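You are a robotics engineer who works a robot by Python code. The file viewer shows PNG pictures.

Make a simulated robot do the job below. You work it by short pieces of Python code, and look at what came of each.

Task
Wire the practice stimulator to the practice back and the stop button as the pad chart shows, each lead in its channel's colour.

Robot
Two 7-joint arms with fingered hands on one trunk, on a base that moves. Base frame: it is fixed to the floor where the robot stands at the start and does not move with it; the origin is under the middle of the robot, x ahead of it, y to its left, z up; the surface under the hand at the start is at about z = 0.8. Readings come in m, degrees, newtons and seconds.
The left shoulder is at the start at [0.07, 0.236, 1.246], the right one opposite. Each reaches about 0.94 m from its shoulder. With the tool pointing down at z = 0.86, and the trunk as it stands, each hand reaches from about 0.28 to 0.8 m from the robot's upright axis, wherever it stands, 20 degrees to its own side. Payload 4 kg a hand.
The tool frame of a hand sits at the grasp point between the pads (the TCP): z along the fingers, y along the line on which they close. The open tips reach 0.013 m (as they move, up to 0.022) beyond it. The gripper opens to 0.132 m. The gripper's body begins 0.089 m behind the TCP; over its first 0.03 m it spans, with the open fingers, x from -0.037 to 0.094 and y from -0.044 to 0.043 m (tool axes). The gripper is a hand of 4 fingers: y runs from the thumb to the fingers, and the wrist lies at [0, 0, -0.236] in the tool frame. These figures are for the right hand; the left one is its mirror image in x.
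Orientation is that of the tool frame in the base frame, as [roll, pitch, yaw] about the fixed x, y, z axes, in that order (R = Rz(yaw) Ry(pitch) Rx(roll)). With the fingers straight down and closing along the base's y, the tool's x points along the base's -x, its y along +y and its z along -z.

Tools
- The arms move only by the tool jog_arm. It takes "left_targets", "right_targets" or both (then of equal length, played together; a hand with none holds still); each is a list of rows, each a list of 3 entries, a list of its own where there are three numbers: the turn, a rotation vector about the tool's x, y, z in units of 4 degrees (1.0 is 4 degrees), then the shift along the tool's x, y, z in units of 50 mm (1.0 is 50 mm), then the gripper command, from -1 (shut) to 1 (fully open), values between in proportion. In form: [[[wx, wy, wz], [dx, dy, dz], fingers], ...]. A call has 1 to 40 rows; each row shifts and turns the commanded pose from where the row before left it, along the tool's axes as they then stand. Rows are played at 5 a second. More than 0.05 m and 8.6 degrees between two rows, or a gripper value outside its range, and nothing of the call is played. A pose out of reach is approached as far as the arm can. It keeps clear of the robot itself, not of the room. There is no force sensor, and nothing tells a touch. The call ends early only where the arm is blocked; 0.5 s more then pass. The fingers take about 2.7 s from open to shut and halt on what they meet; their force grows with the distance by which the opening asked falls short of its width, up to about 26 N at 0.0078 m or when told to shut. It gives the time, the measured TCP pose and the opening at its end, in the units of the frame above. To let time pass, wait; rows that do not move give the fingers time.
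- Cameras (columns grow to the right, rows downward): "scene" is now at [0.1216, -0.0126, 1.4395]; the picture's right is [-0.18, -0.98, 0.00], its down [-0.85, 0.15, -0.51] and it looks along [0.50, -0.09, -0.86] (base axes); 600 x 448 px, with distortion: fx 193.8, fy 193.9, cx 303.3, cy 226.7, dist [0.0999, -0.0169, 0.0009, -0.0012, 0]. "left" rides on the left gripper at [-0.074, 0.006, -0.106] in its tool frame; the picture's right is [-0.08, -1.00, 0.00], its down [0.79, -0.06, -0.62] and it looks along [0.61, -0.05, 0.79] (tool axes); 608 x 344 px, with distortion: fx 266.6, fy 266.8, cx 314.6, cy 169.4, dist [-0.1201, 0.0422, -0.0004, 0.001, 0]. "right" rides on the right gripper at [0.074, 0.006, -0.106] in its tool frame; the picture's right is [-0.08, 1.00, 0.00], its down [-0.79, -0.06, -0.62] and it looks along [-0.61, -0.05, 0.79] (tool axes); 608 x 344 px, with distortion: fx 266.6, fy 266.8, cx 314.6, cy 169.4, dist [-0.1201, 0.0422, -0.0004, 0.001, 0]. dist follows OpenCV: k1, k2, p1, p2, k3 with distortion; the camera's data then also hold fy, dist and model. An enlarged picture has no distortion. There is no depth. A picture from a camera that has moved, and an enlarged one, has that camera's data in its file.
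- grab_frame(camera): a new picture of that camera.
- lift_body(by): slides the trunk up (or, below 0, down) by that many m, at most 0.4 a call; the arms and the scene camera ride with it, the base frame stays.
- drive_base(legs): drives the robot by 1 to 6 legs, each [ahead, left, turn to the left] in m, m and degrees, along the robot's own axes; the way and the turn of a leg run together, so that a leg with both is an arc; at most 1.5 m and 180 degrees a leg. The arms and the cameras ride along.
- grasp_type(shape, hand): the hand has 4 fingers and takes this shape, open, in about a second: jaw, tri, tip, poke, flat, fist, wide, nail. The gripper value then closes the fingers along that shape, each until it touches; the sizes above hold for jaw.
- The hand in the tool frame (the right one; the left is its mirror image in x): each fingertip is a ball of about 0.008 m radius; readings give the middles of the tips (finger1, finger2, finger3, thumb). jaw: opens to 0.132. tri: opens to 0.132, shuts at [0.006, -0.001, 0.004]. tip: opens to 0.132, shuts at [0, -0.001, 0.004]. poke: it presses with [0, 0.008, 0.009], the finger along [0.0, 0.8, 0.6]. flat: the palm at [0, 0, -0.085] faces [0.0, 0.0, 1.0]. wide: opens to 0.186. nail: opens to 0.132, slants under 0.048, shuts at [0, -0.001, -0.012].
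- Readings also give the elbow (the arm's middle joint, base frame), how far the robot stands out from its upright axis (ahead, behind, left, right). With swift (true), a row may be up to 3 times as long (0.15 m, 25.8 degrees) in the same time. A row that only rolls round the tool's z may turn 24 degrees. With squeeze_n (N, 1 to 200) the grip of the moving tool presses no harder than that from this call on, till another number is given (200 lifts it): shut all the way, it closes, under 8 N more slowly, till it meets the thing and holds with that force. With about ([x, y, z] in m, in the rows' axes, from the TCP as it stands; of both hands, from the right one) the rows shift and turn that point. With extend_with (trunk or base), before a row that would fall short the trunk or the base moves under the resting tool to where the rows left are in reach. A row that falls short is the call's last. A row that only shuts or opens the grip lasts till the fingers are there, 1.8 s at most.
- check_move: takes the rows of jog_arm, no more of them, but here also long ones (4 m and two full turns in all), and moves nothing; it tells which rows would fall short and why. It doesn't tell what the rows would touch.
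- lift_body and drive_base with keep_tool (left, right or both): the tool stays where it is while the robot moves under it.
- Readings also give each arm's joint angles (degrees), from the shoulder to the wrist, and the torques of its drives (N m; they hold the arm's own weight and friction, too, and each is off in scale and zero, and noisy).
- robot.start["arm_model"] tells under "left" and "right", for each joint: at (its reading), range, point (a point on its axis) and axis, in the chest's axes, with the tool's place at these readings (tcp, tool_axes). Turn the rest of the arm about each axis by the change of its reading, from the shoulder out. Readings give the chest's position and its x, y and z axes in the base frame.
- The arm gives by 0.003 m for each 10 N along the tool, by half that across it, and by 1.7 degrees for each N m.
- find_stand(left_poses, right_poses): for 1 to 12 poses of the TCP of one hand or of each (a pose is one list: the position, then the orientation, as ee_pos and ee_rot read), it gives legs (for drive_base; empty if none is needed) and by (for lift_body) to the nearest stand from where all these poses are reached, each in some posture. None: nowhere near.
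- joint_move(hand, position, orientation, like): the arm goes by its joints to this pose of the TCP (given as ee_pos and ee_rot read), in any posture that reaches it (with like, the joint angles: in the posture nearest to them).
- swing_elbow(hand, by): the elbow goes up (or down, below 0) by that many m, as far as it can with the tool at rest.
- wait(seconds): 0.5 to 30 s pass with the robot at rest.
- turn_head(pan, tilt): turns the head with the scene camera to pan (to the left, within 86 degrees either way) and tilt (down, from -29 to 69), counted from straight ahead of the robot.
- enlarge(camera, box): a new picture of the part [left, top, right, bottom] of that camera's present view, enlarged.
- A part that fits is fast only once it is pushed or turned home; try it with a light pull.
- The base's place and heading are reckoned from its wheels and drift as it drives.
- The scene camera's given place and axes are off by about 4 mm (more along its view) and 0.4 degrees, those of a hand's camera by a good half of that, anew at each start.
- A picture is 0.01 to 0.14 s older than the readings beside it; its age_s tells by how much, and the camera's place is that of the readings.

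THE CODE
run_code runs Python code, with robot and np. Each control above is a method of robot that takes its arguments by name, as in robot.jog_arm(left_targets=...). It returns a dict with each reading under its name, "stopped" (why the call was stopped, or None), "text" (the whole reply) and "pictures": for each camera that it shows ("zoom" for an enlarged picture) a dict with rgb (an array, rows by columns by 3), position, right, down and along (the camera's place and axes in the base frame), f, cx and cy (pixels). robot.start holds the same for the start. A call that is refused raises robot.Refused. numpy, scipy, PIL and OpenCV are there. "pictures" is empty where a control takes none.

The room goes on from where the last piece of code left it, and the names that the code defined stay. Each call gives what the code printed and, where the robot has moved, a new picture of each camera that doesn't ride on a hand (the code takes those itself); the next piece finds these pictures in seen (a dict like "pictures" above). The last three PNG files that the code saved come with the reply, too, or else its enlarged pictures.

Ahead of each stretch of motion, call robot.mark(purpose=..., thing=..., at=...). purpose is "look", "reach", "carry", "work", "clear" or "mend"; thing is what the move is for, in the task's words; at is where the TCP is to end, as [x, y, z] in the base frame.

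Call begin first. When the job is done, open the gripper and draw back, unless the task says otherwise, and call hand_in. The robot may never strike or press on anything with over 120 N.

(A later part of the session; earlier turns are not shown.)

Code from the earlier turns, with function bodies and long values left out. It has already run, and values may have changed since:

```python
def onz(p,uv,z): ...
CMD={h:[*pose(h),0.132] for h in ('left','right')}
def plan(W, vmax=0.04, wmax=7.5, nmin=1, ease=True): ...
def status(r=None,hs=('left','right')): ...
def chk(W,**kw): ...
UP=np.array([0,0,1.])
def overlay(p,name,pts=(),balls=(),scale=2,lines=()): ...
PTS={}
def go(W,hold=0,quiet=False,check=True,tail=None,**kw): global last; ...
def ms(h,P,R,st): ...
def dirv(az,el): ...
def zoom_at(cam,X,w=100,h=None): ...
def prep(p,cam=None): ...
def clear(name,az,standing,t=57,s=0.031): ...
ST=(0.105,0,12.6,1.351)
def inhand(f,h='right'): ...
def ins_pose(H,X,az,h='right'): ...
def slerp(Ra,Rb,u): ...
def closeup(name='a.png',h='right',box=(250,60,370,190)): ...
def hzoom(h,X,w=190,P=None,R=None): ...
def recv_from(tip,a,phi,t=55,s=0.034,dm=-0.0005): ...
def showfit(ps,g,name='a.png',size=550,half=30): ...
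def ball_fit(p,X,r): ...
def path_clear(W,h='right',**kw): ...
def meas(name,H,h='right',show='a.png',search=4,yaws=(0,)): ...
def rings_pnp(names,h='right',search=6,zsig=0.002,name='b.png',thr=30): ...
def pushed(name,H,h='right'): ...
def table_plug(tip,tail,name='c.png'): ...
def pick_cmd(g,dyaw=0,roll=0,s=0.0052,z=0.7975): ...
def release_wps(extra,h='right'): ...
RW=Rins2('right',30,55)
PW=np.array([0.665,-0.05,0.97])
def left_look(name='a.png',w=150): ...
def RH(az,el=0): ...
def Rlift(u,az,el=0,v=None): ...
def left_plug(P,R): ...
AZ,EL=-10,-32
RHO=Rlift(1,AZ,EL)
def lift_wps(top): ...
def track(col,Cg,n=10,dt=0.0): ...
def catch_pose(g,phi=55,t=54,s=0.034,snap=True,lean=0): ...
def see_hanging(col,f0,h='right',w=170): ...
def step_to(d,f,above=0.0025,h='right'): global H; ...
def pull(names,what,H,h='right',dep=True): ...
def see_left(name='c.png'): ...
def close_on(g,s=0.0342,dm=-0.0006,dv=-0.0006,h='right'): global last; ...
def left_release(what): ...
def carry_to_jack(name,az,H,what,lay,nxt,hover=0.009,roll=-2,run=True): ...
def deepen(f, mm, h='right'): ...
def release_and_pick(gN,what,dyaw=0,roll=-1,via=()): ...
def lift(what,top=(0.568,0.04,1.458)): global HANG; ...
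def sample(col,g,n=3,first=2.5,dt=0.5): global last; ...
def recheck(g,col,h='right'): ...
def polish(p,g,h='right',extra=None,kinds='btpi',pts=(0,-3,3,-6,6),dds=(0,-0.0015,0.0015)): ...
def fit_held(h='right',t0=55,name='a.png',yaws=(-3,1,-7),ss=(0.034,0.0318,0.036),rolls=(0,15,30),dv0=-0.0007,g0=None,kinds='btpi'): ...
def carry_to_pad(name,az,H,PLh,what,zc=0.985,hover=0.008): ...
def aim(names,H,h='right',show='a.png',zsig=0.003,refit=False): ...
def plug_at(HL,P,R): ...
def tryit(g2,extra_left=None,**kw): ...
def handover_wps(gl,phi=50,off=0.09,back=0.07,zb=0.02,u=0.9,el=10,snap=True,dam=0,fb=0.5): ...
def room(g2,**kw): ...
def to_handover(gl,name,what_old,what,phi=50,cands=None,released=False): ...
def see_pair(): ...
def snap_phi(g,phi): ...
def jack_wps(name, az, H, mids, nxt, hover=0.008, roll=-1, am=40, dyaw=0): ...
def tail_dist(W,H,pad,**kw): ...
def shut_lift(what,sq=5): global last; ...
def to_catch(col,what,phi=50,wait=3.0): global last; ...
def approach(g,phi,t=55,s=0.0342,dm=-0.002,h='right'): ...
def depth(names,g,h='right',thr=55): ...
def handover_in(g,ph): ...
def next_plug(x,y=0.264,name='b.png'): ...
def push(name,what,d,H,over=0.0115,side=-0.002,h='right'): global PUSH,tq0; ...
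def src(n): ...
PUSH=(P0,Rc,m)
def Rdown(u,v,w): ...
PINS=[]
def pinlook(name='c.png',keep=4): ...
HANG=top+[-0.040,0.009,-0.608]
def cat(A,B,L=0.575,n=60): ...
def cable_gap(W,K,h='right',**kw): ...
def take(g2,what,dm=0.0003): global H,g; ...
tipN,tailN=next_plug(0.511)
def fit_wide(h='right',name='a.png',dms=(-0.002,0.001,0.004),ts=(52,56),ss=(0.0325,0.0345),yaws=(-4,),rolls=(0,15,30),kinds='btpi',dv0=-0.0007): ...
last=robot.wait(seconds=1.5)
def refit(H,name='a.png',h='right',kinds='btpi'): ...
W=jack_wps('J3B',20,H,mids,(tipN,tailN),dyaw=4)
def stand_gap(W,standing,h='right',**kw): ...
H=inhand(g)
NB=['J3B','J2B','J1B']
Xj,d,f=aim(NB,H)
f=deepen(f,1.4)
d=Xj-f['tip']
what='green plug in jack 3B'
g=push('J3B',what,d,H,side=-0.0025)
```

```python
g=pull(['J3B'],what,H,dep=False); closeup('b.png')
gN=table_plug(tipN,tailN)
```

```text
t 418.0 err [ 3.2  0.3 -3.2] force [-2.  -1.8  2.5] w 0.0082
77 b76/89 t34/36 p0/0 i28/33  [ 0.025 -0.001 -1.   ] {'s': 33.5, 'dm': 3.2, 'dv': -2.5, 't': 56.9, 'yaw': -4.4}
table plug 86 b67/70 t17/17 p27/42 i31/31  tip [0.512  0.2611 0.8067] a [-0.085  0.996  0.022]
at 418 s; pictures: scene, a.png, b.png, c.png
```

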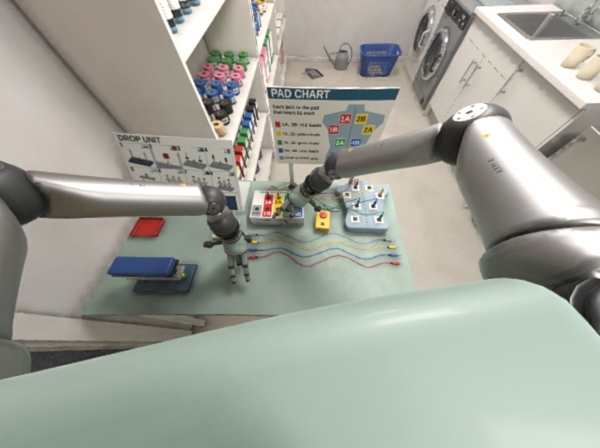

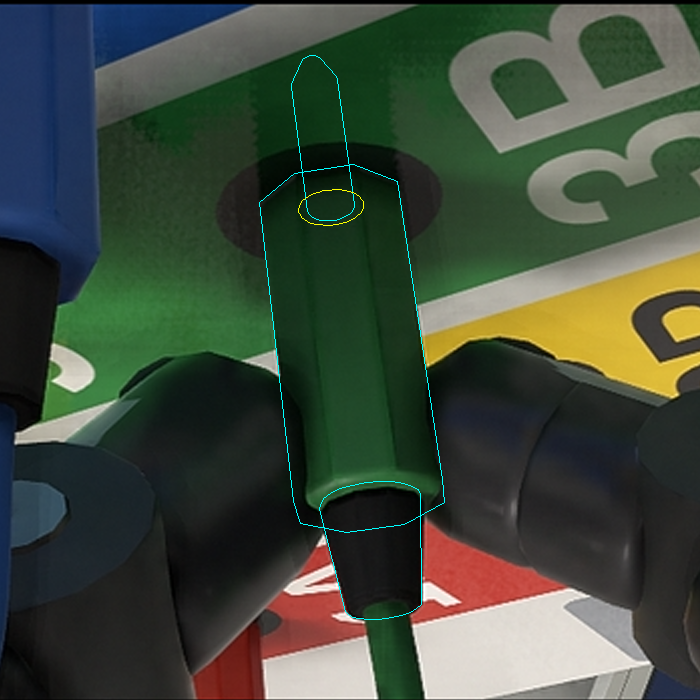

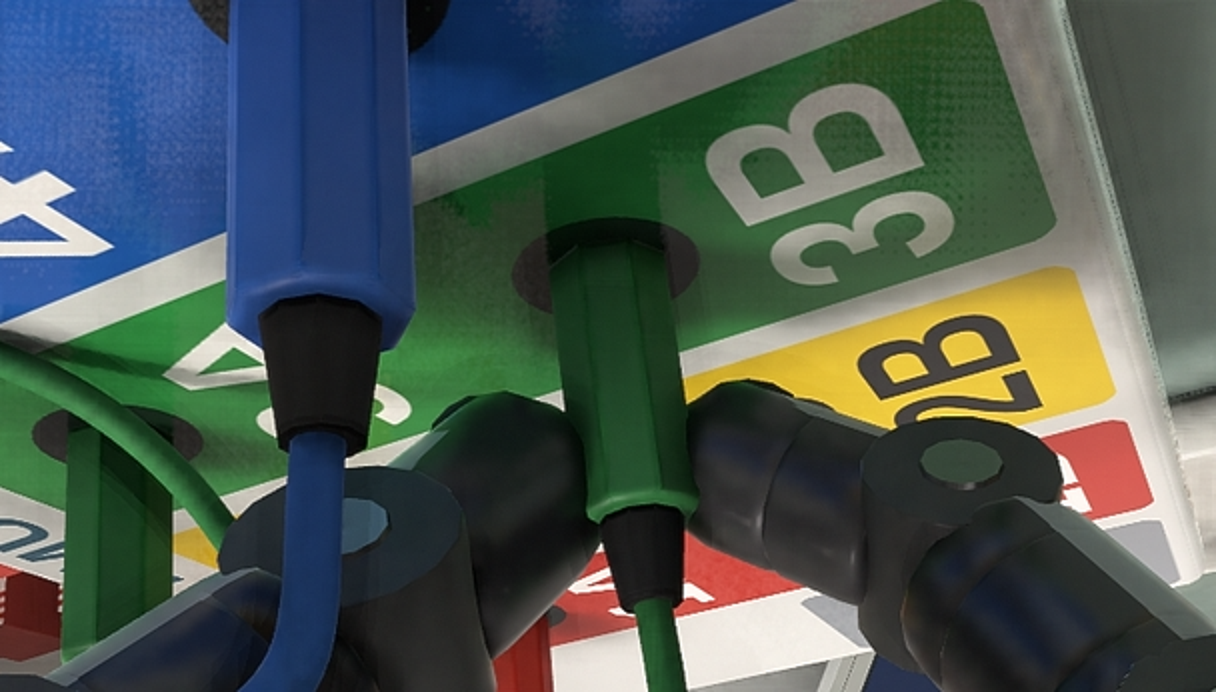

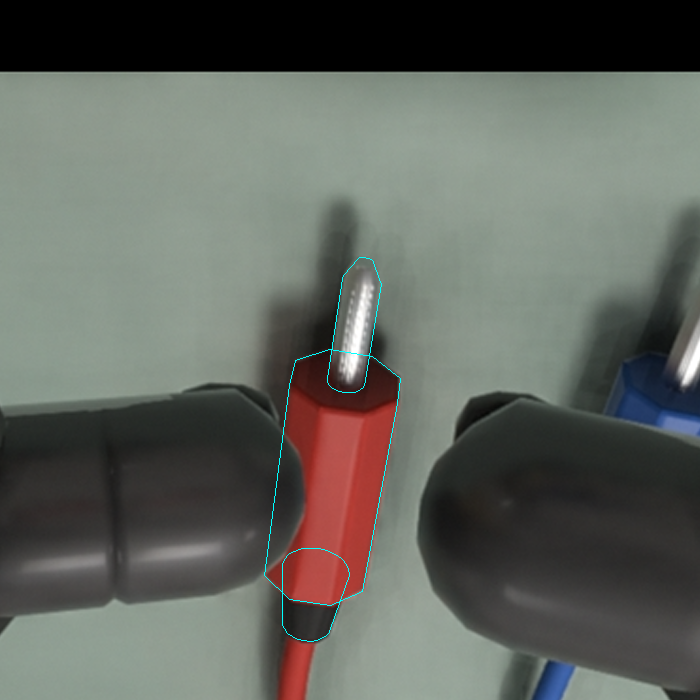

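```python
def release_and_pick(gN,what,dyaw=0,roll=-1,via=(),s=0.0058,w=0.0058,end=None):
    print('plug in left tool',(inhand(gN,'left')['tip']*1000).round(1))
    Pk,Rk=pick_cmd(gN,dyaw=dyaw,roll=roll,s=s); Pl,Rl,wl=CMD['left']; E=PW if end is None else np.array(end,float)
    rw=release_wps([(np.array(p,float),slerp(PUSH[1],RW,0.5),0.024) for p in via]+[(E,RW,0.024)])
    lw=[(Pl,Rl,w)]*(len(rw)-2)+[(np.r_[Pk[:2],0.822],Rk,w),(Pk,Rk,w)]
    robot.mark(purpose='clear',thing=what,at=E.tolist())
    go({'right':rw,'left':lw},vmax=0.03,quiet=True); status(hs=['left']); left_look(); PINS.clear(); pinlook()
release_and_pick(gN,what,dyaw=4,via=[(0.69,0.03,0.975)])
overlay(prep(zoom_at('scene',np.array([0.76,0.06,0.86]),110)),'b.png')
```

```text
plug in left tool [ 0.5 -1.3 28. ]
t 420.4 stopped None chest [0.1048, 0.0014, 1.3544]
left [0.5113 0.2533 0.7992] err mm [-2.   4.4  1.7] deg [0.4 0.1 0.1] w 0.0053 q [80.7, 26.7, -123.5, 95.2, -53.7, -11.0, -26.4]
    tips [[-22.9, 103.4, -12.0], [-0.1, 11.2, -11.2], [23.2, 101.2, -12.7], [0.1, -11.4, -12.8]] tq [16.6, -1.55, 6.38, 1.16, 0.4, -0.02, -0.16]
left tips [[-0.1, 11.2, -11.2], [0.1, -11.4, -12.8]]
at 420 s; pictures: scene, a.png, c.png, b.png
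```

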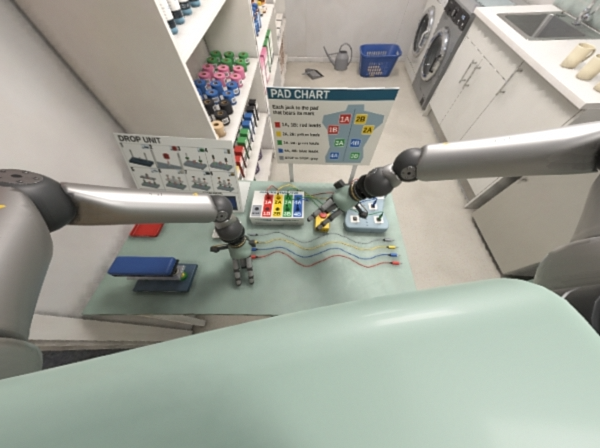

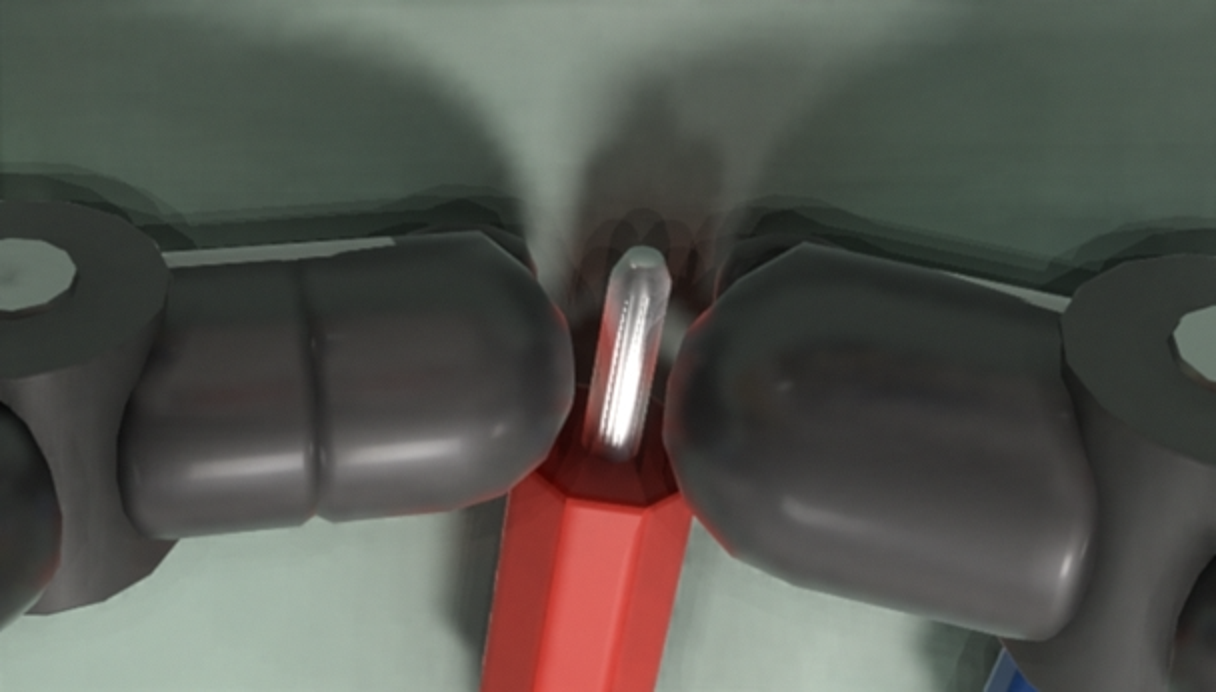

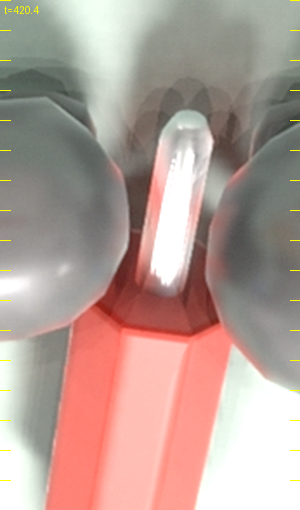

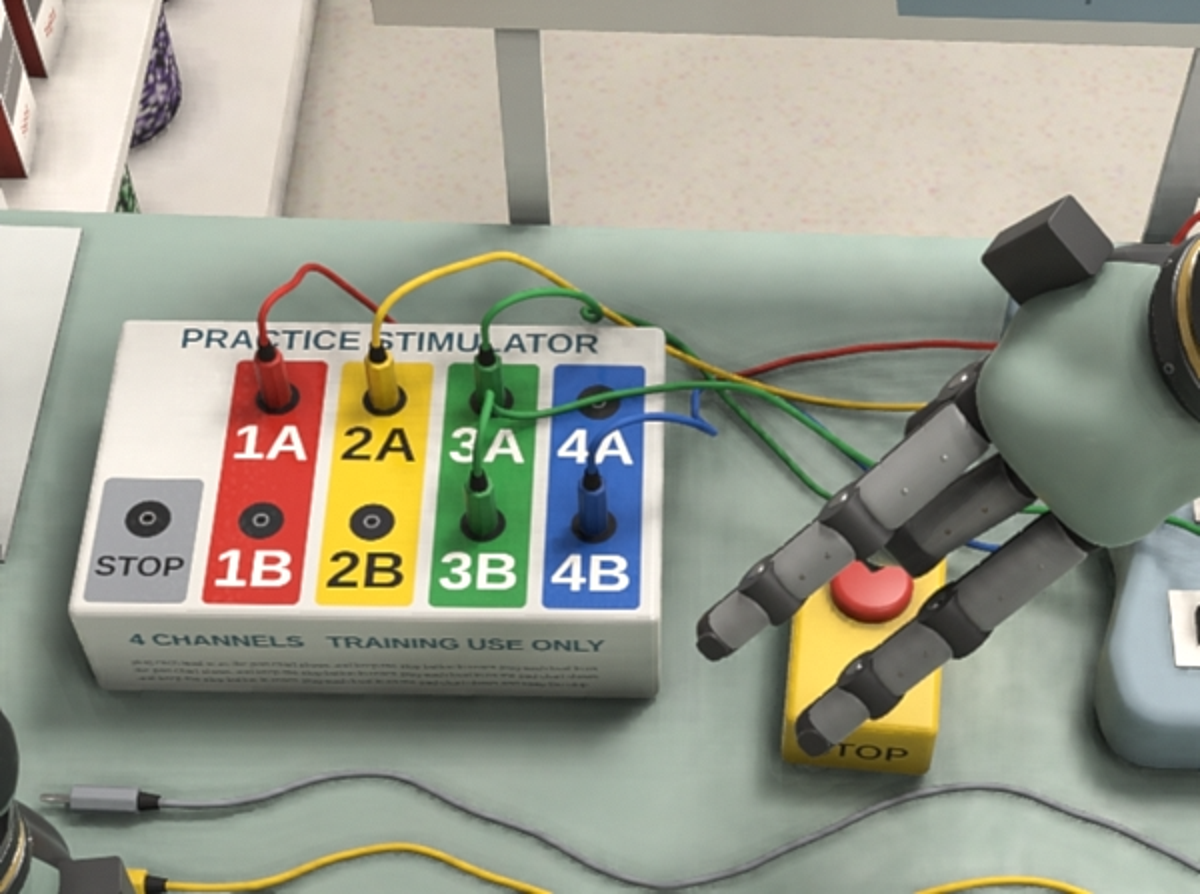

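```python
what='red lead for 1B'; col='red'
shut_lift(what); pinlook()
```

```text
left tips [[-0.3, 5.9, -11.0], [0.3, -9.1, -12.3]]
at 423 s; pictures: scene, a.png, c.png
```

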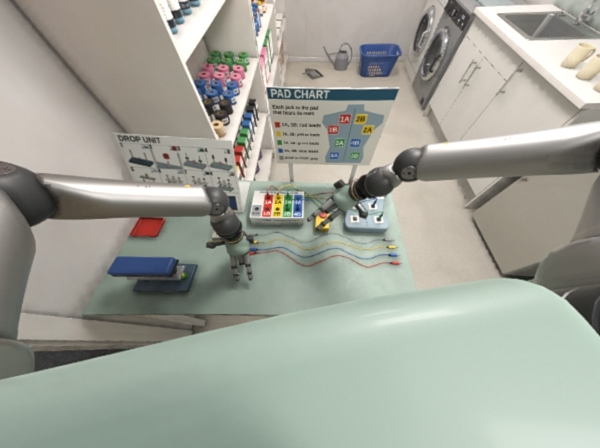

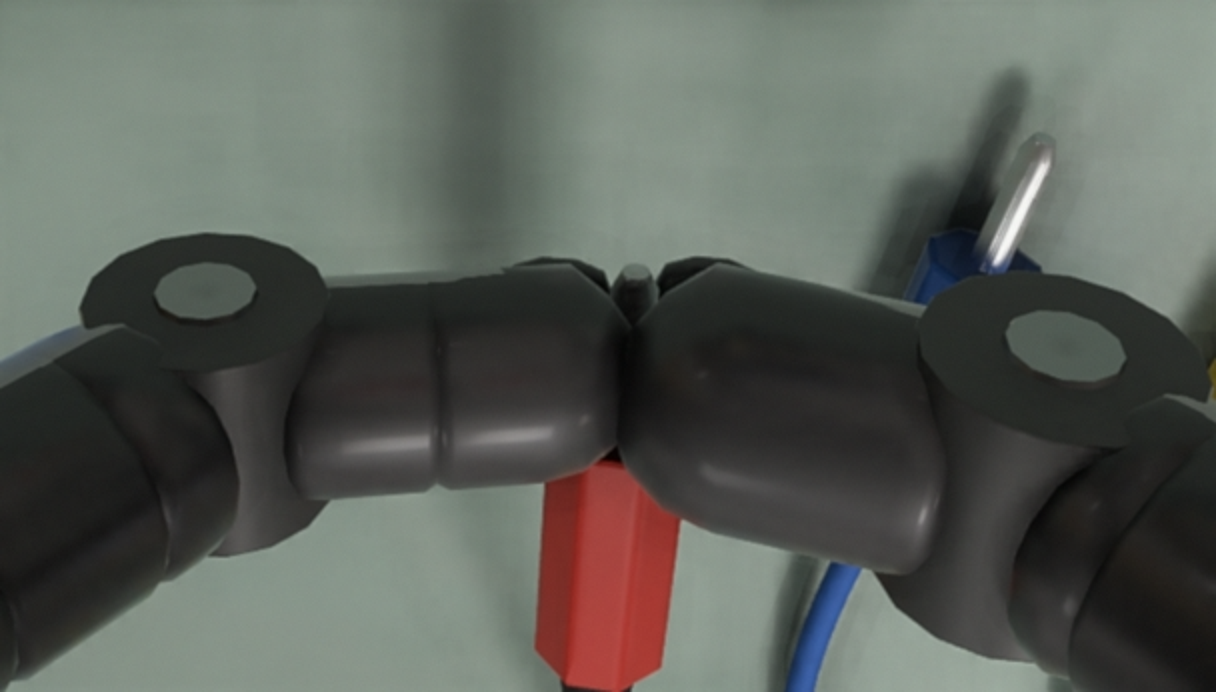

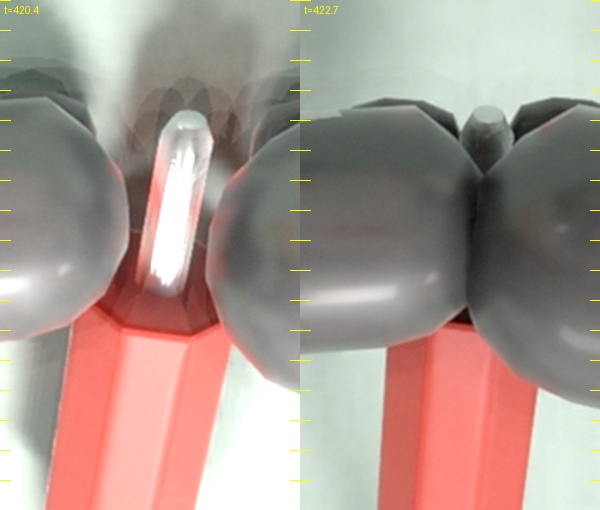

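```python
def lift1(what,end=(0.585,0.175,1.388)):
    Pl,Rl,_=CMD['left']; end=np.array(end)
    w=[(Pl+[0.35*(0.58-Pl[0]),-0.015,0.12],Rlift(0.12,AZ,EL,0.05),0),(np.array([max(0.56,Pl[0]),0.21,1.15]),Rlift(0.6,AZ,EL,0.55),0),(end+[0.0,0.012,-0.055],RHO,0),(end,RHO,0)]
    robot.mark(purpose='carry',thing=what,at=end.tolist())
    go({'left':w},squeeze_n=12,quiet=True); print('t',last['t'],last['left_joint angles']); pinlook()
    ps=prep(zoom_at('scene',np.array([0.56,0.03,0.806]),120)); overlay(ps,'a.png',pts=[np.array([0.53,0.05,0.806])]); return ps
ps=lift1(what)
```

```text
t 427.6 [147.2, 42.3, -101.3, 136.5, -63.0, -7.8, -101.3]
left tips [[-0.3, 5.9, -11.0], [0.1, -7.9, -13.4]]
at 428 s; pictures: scene, c.png, a.png
```

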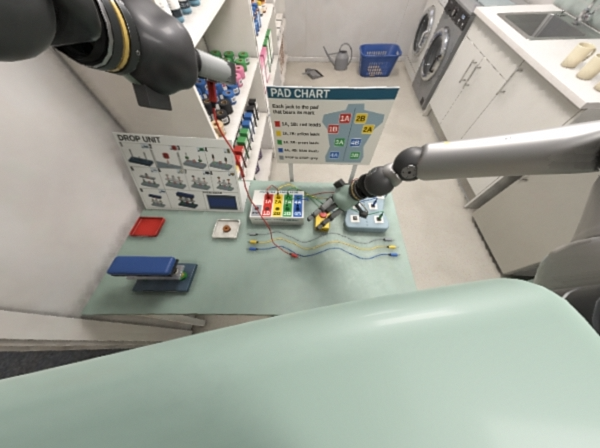

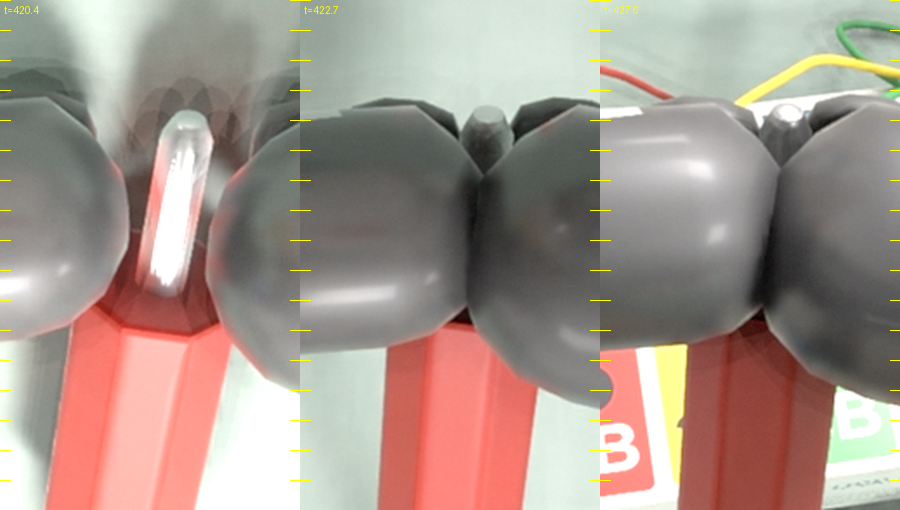

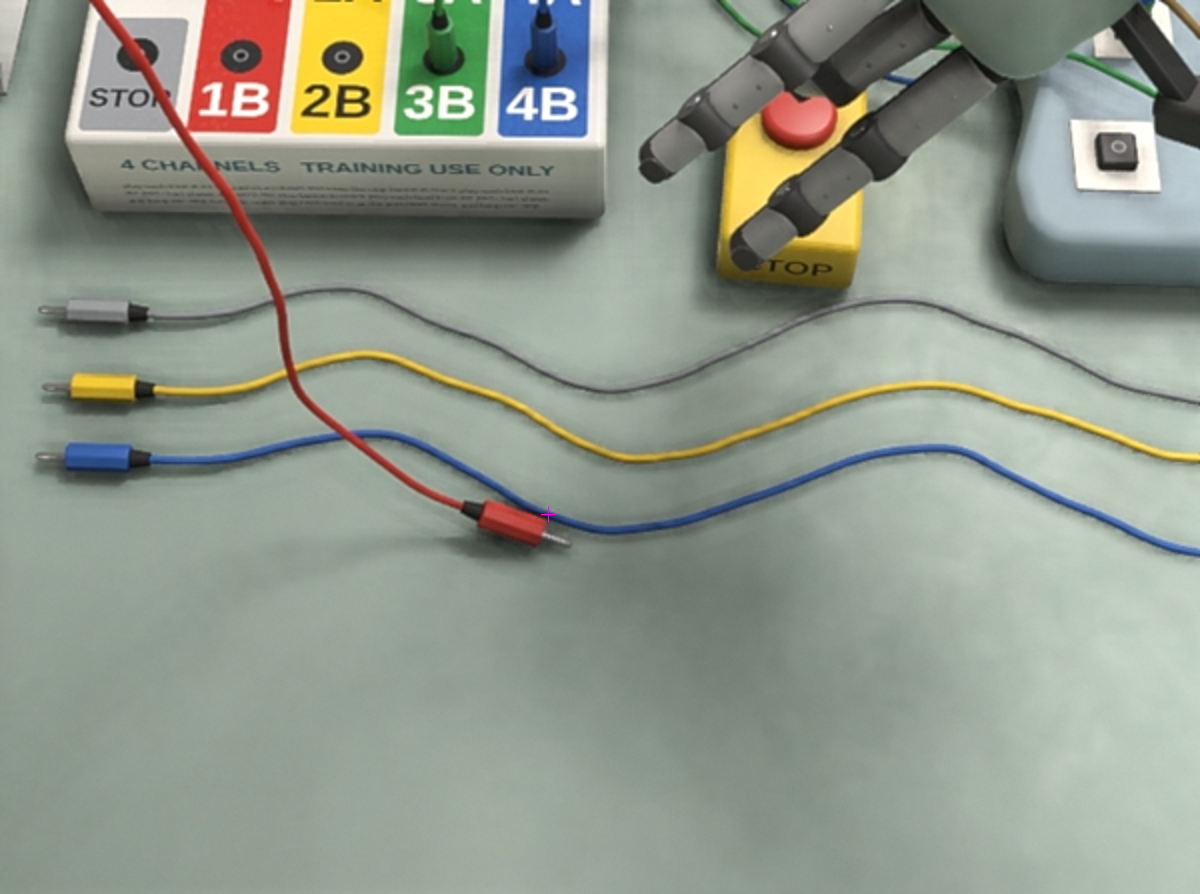

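```python
def lift2(tipxy,what,phi=50,run=True):
    global HANG,last
    top=np.array([tipxy[0]+0.042,tipxy[1]-0.005,1.458]); a=CMD['left'][0].copy(); HANG=top+[-0.040,0.009,-0.608]
    Pr,Rr,m_=recv_from(HANG-UP*0.02675,-UP,phi,54.5,0.036); Pc,Rc,wc=CMD['right']
    lw=[(np.r_[a[:2]+(top-a)[:2]*u,z],RHO,0) for u,z in ((0.45,1.398),(0.85,1.412),(1.0,1.425),(1.0,1.436),(1.0,1.447),(1.0,1.458))]
    Pm=np.array([Pr[0]+0.005,Pr[1]-0.125,0.925]); Pe=Pr-m_*0.04; Pn=Pe-m_*0.03+UP*0.015
    rw=[(Pc+(Pm-Pc)*0.55+[0,-0.02,0],slerp(Rc,Rr,0.5),wc),(Pm,Rr,wc),(Pm+(Pn-Pm)*0.55,Rr,wc),(Pn,Rr,wc),(Pn+(Pe-Pn)*0.65,Rr,wc),(Pe,Rr,wc)]
    W={'left':lw,'right':rw}; K=HANG+np.outer(np.linspace(-0.03,0.3,34),UP); print('gap to hanging cable',min(cable_gap(W,K,vmax=0.025)))
    robot.mark(purpose='reach',thing=what,at=Pe.tolist())
    go(W,vmax=0.025,quiet=True); pinlook(); print(last['t'],last['left_joint angles'])
    g=dict(C=HANG.copy(),a=-UP); S=sample(col,g,n=3,first=0.5,dt=0.5); print(); return S
print(onz(ps,(570/2,543/2),0.803))
S=lift2(onz(ps,(570/2,543/2),0.803),'hanging plug of the red lead')
g=see_hanging(col,dict(C=HANG.copy(),a=-UP))
```

```text
[0.519  0.0406 0.803 ]
gap to hanging cable 34
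left tips [[-0.3, 5.9, -11.0], [0.1, -7.9, -13.4]]
432.4 [155.6, 19.2, -92.2, 123.2, -67.4, 3.2, -86.6]
433.1 [-21. -26.]; 433.7 [-20.9 -26.1]; 434.2 [-20.9 -26.1]; 
blobs [0.5201 0.0414 0.8371] [np.float64(0.0006336380220878289), np.float64(0.0006336380220878444)]
139 ['178/218', '40/41'] [[0.0, -0.0], [-0.1, -0.4]] tip [0.5222 0.0398 0.8104] a [ 0.002 -0.114 -0.994] {'s': 43.1, 'dm': -40.8, 'dv': -2.4, 't': 49.0, 'yaw': -4.8}
at 434 s; pictures: scene, c.png, a.png
```

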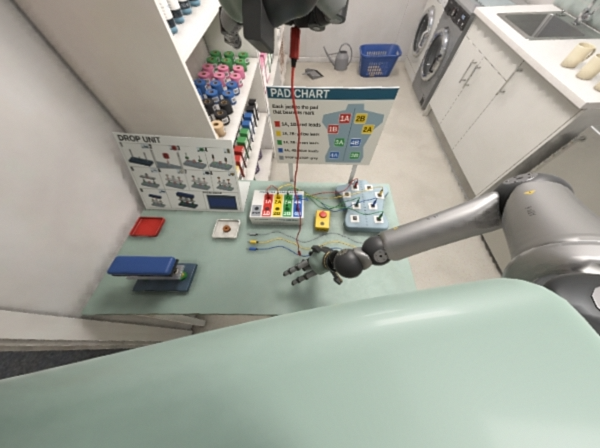

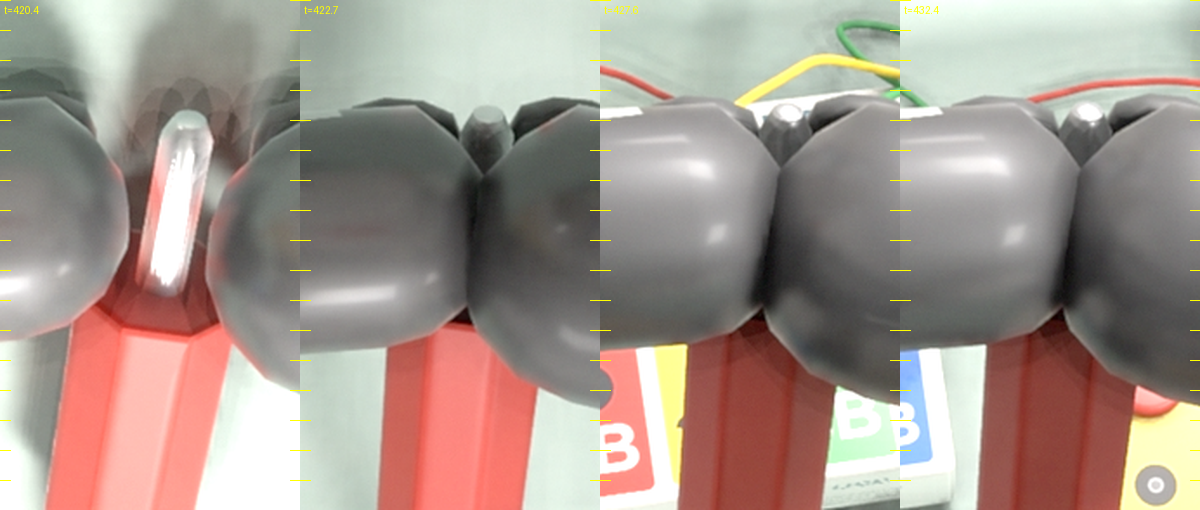

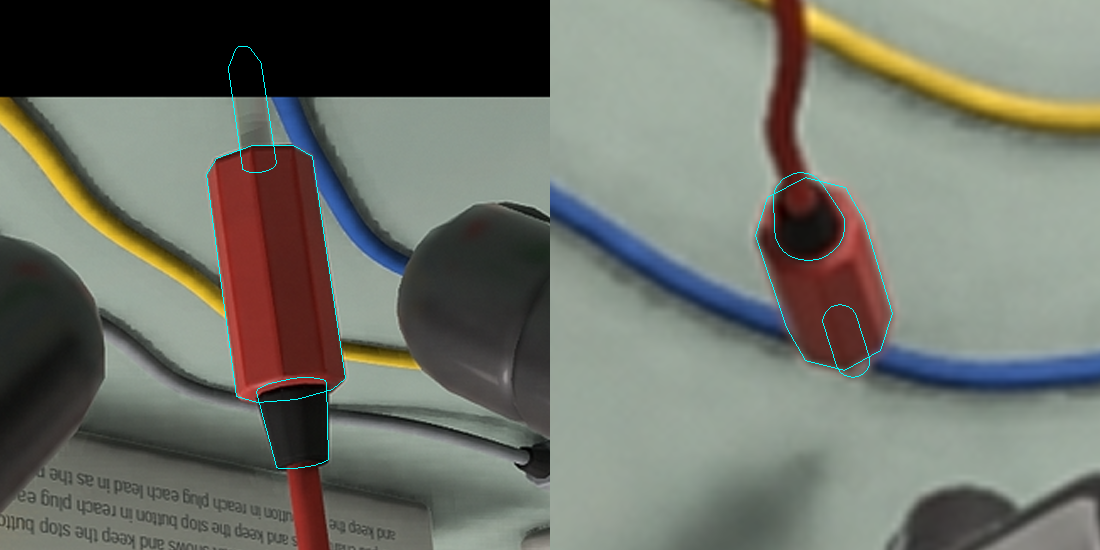

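```python
robot.mark(purpose='reach',thing='hanging plug of the red lead',at=(g['tip']-g['a']*0.034).tolist())
approach(g,50,t=55,dm=-0.001); g1=recheck(g,col)
```

```text
phi 30.7
107 b88/99 t33/36 p23/53 i33/40  moved [-1.1  0.4  2.1] {'s': 34.8, 'dm': 1.3, 'dv': 0.5, 't': 55.3, 'yaw': 0.1}
at 436 s; pictures: scene, b.png
```

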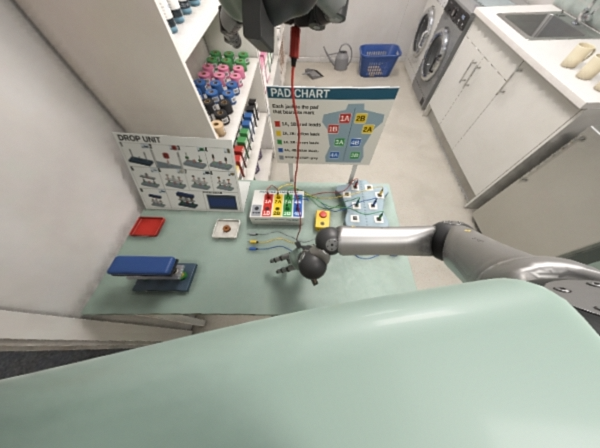

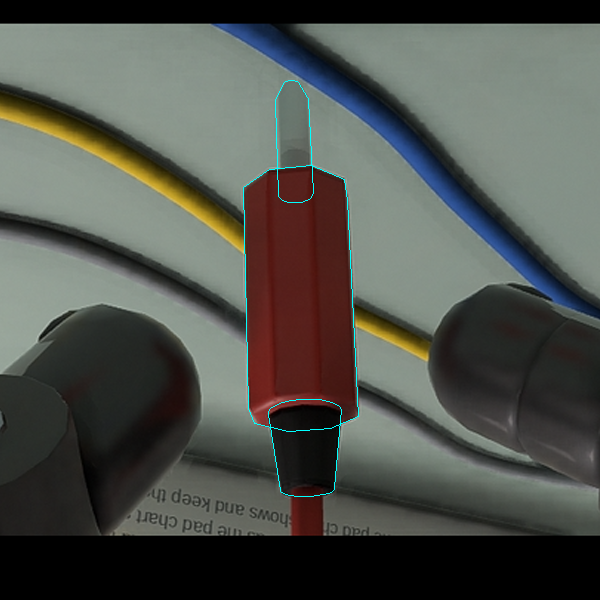

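```python
close_on(g1,dm=0.0005,dv=-0.0003); g=fit_held(); H=inhand(g)
standing=['P1A','P3A','P2A','P4B','P3B']
for az in (-20,0,20,30,40,50,65,80,95): print(az,np.round(clear('P1B',az,standing,t=55,s=0.034)))
overlay(prep(zoom_at('scene',PTS['P1B'],100)),'b.png',pts=[PTS['P1B']])
overlay(hzoom('left',PTS['P1B'],102),'c.png',pts=[PTS['P1B']])
```

```text
shift [-0.3 -1.2 -0.4]
t 437.6 w 0.0094
[(94, np.float64(51.0)), (92, np.float64(53.7)), (92, np.float64(53.7)), (91, np.float64(53.7))] b55/68 t38/38 p31/56 i40/40  {'s': 34.1, 'dm': -3.0, 'dv': 0.7, 't': 51.0, 'yaw': -3.1}
-20 [ 4.  3. 25.]
0 [-3. -6. 32.]
20 [11. -6. 23.]
30 [14. -4. 21.]
40 [19. 12. 13.]
50 [23. 21.  1.]
65 [30. 23.  6.]
80 [34. 22. 24.]
95 [25. 12. 40.]
at 438 s; pictures: scene, a.png, b.png, c.png
```

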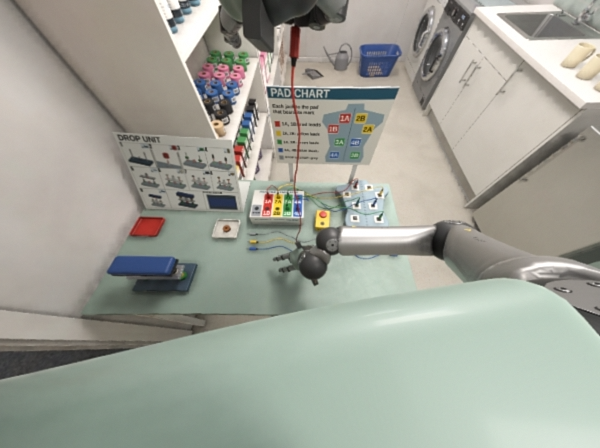

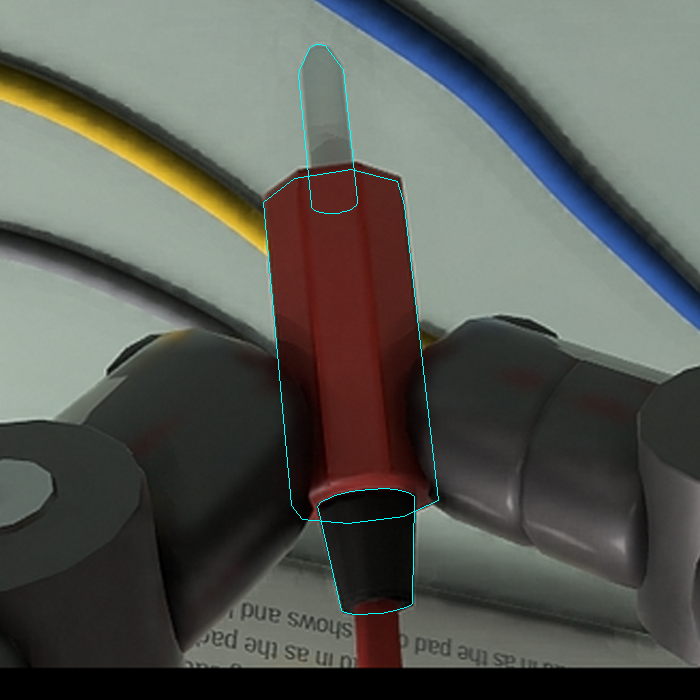

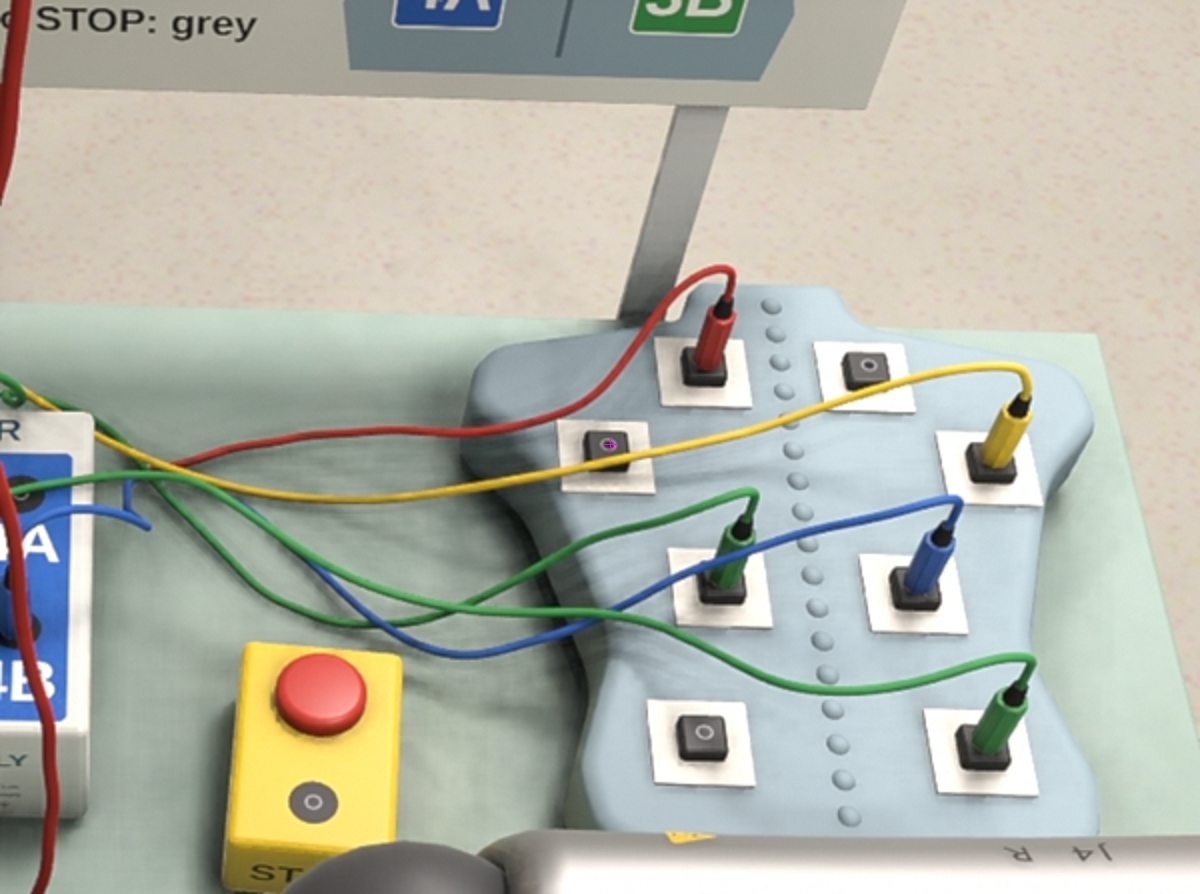

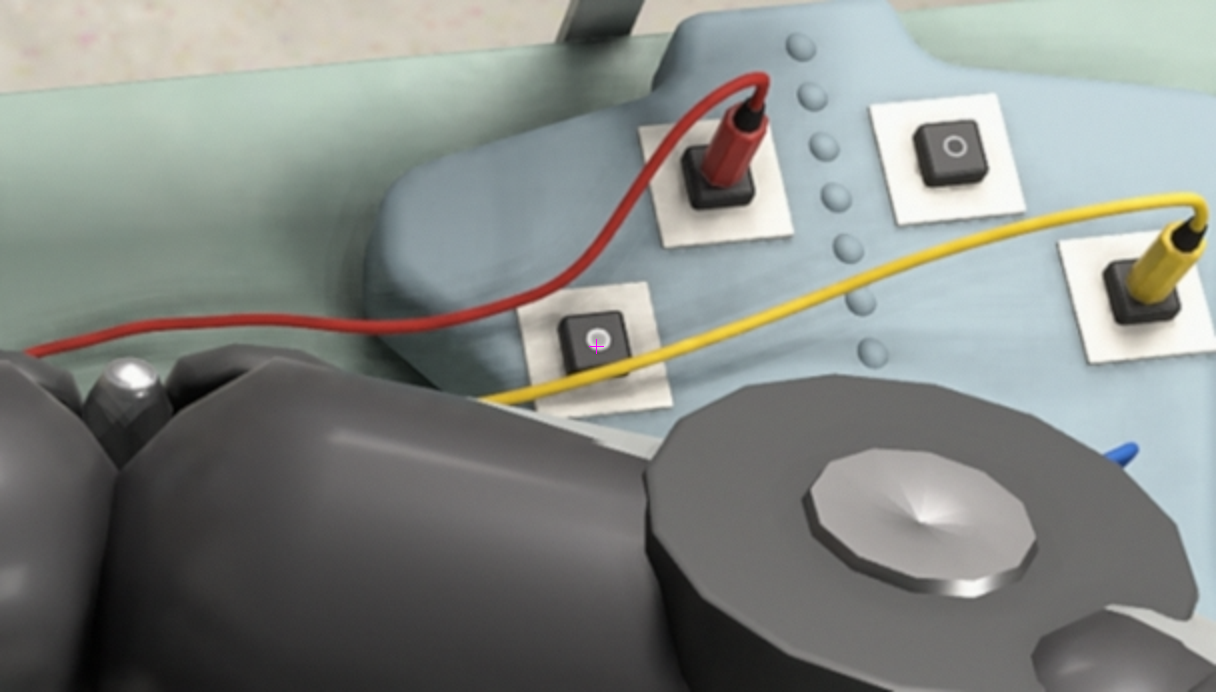

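```python
g=fit_wide(dms=(-0.002,0.0,0.002),yaws=(-3,),dv0=0.0,ts=(52,56),ss=(0.033,0.0345),name='c.png'); H=inhand(g)
PP,RP=ins_pose(H,PTS['P1B']+UP*0.008,40); print(PP,ms('right',PP,RP,ST))
```

```text
[(92, 54.1), (92, 54.1), (92, 54.1), (92, 54.1)] b67/79 t34/37 p22/53 i15/24  {'s': 33.8, 'dm': -0.5, 'dv': 0.6, 't': 54.1, 'yaw': -3.2}
[ 0.8194 -0.1635  0.8963]  51
at 438 s; pictures: c.png
```

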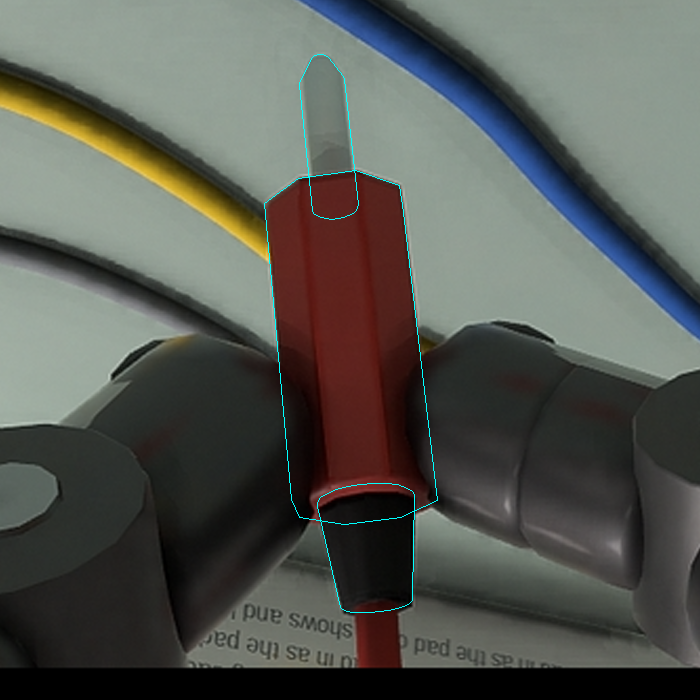

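```python
def pad_wps(name,az,H,PLh,zc=0.985,hover=0.008,ub=0.75,back=0.02):
    PP,RP=ins_pose(H,PTS[name]+UP*hover,az); Pc,Rc,_=CMD['right']; Pl,Rl,_=CMD['left']; PLh=np.array(PLh,float); mp=dirv(90-az,0)
    a=Pc+0.2*(PP-Pc); a[2]=0.95; b=Pc+ub*(PP-Pc)-mp*back; b[2]=zc; c=PP+UP*0.04-mp*0.004
    return {'right':[(a,slerp(Rc,RP,0.25),0),(b,slerp(Rc,RP,0.9),0),(c,RP,0),(PP,RP,0)],
       'left':[(Pl+0.28*(PLh-Pl),Rl,0),(Pl+0.8*(PLh-Pl),RHO,0),(Pl+0.98*(PLh-Pl),RHO,0),(PLh,RHO,0)]}
what='red plug to pad 1B'
W=pad_wps('P1B',40,H,(0.66,0.04,1.20),zc=0.98,ub=0.85,back=0.0)
path_clear(W,vmax=0.035); stand_gap(W,standing,vmax=0.035)
def span(W,**kw):
    PS=plan(W,**kw)[1]; d=[np.linalg.norm(plug_at(H,P,R)['tail']-left_plug(Pl,Rl)['tail']) for P,R,Pl,Rl in zip(*PS['right'],*PS['left'])]; print('span',np.round(d,3)[[0,1,2,3,len(d)//2,-1]])
span(W,vmax=0.035); r=chk(W,vmax=0.035)
robot.mark(purpose='carry',thing=what,at=W['right'][-1][0].tolist()); go(W,vmax=0.035,quiet=True)
g=refit(H,name=None); H=inhand(g)
NB=['P1B','P2B','P4A']; Xj,d,f=aim(NB,H); closeup('c.png')
```

```text
max x 0.852 min z 0.837 hands gap 142 rows 17
gap to standing plugs and their cable bows [274, 259, 244, 225, 203, 178, 153, 130, 111, 95, 80, 70, 61, 38, 24, 18]
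span [0.539 0.491 0.446 0.41  0.33  0.381]
17 rows: every row is in reach
left fingertips at the last pose, as now bent (base frame): [[0.687, 0.119, 1.218], [0.651, 0.05, 1.205], [0.663, 0.123, 1.179], [0.647, 0.037, 1.206]]
right fingertips at the last pose, as now bent (base frame): [[0.739, -0.122, 0.889], [0.816, -0.157, 0.892], [0.765, -0.094, 0.915], [0.832, -0.172, 0.892]]
105 b78/86 t36/37 p34/44 i16/23  {'s': 34.6, 'dm': -1.5, 'dv': 0.5, 't': 53.4, 'yaw': -3.2}
P1B 67 [-0.  -1.3  0. ]; P2B 60 [-0.3 -1.1  0. ]; P4A -11 [ 6.3 -9.5  0. ]; 
 offset mm [ 0.2 -1.1 -0.2] +- [0.3 0.3 0.3] yaw -0.04 rms 0.06
tip->ring mm [-2.3 -1.5 -5. ] tilt 0.5
at 443 s; pictures: scene, b.png, a.png, c.png
```

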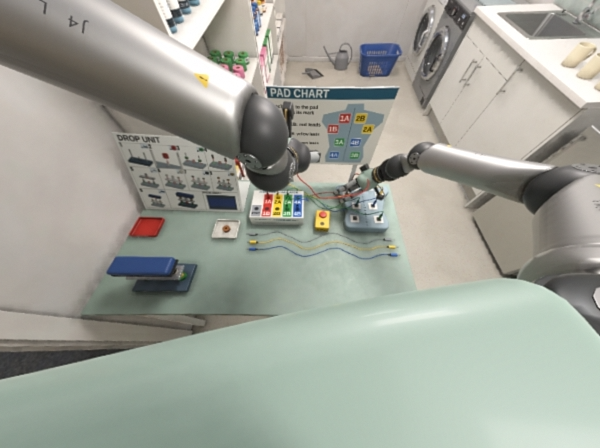

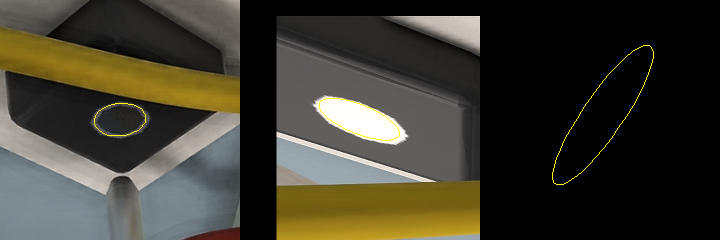

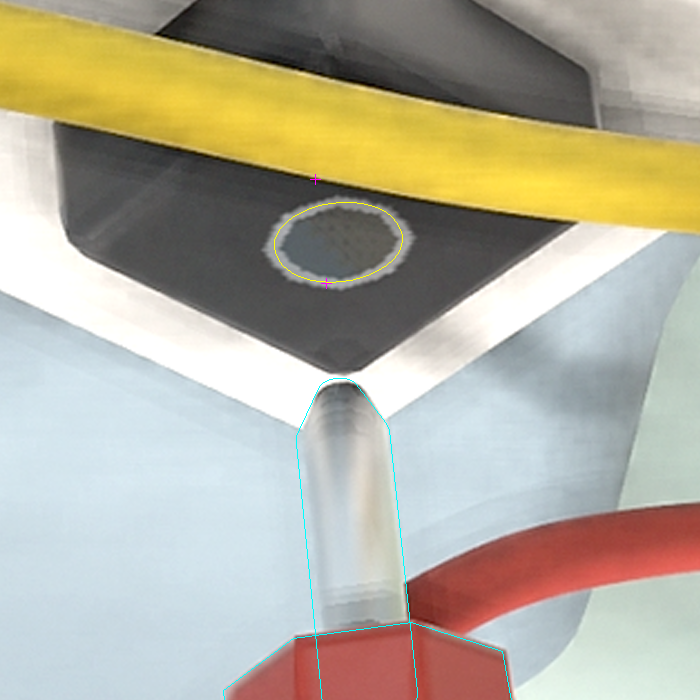

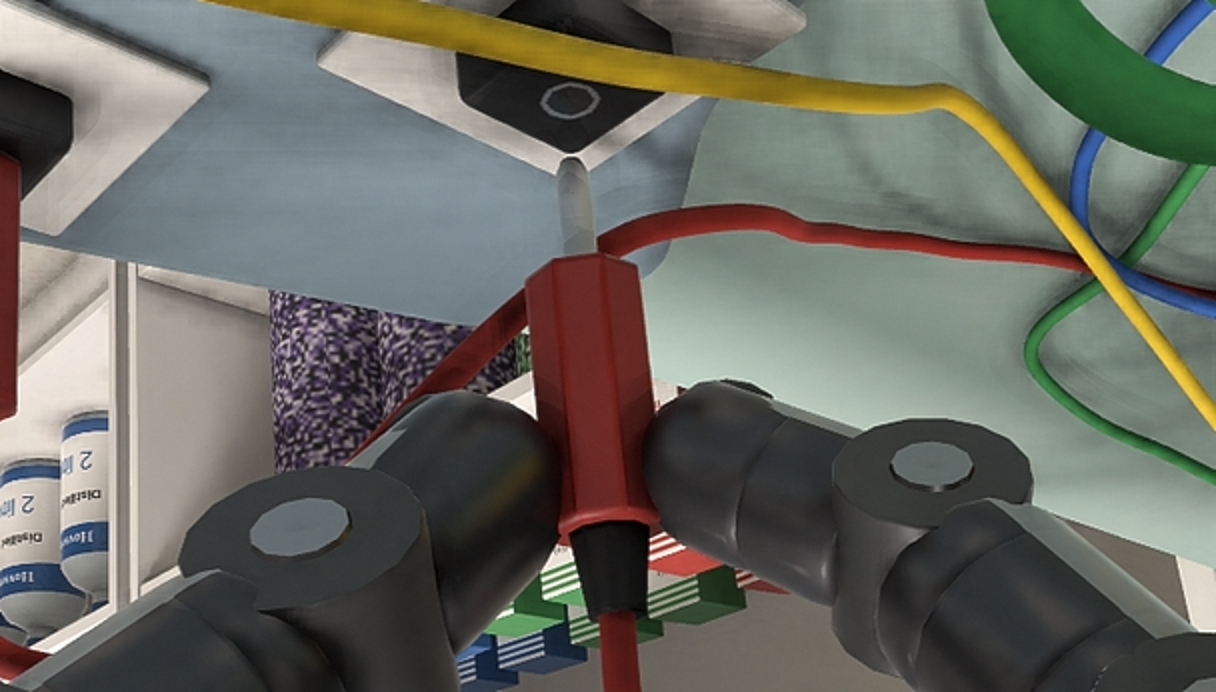

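```python
NB=['P1B','P2B']
f=deepen(f,0.2); step_to(Xj-f['tip'],f,above=0.0025)
g=refit(H,name=None); H=inhand(g)
Xj,d,f=aim(NB,H)
```

```text
98 b62/77 t37/37 p31/46 i38/40  {'s': 34.9, 'dm': -3.2, 'dv': 0.6, 't': 51.2, 'yaw': -3.2}
P1B 59 [-0.9 -0.5  0. ]; P2B 60 [-1.1 -0.   0. ]; 
 offset mm [-0.5 -0.1 -0.3] +- [0.3 0.3 0.3] yaw 0.0 rms 0.04
tip->ring mm [ 0.1 -0.  -2.4] tilt 2.7
at 444 s; pictures: scene, b.png, a.png
```

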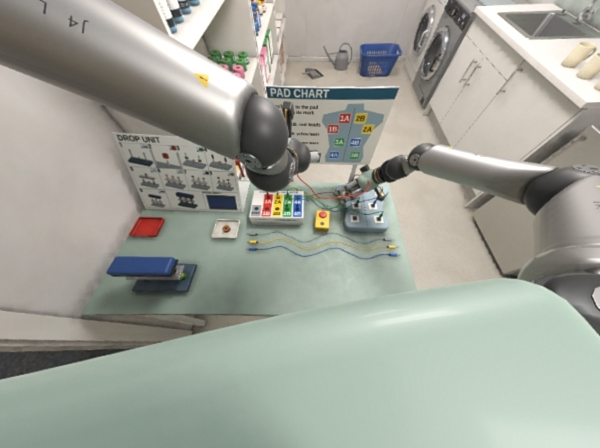

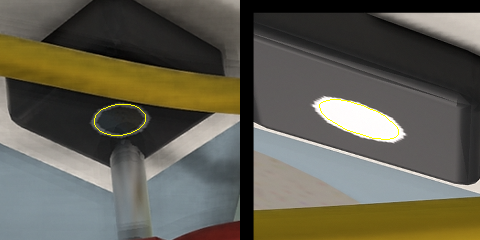

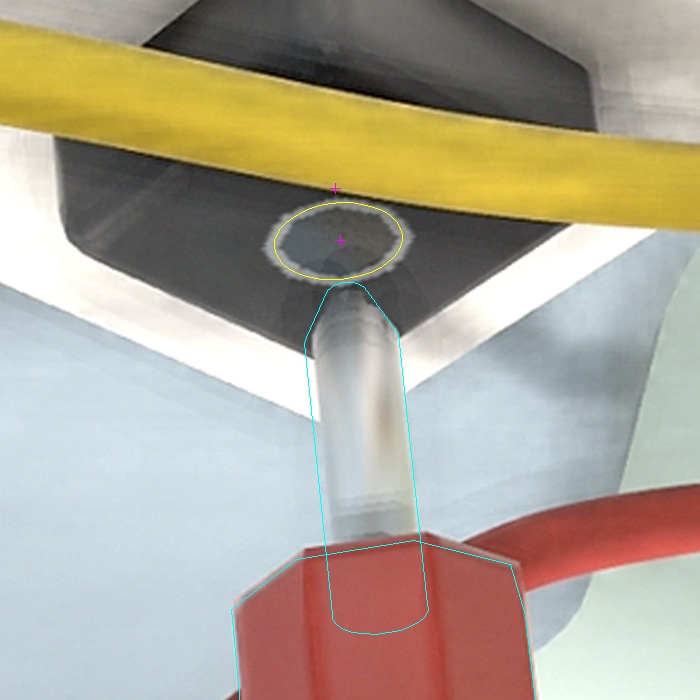

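```python
what='red plug in pad 1B'
g=push('P1B',what,d,H,side=-0.001); depth(NB,g); closeup('c.png')
```

```text
t 445.4 err [3.6 0.1 6.3] force [  1.6  -1.6 -12.4] w 0.0093
74 b53/77 t38/38 p0/0 i35/38  [ 0.005  0.013 -1.   ] {'s': 32.9, 'dm': -3.3, 'dv': 0.0, 't': 54.0, 'yaw': -3.1}
gap under the body mm 0.6 rings 1 rms 1.34
at 446 s; pictures: scene, a.png, b.png, c.png
```

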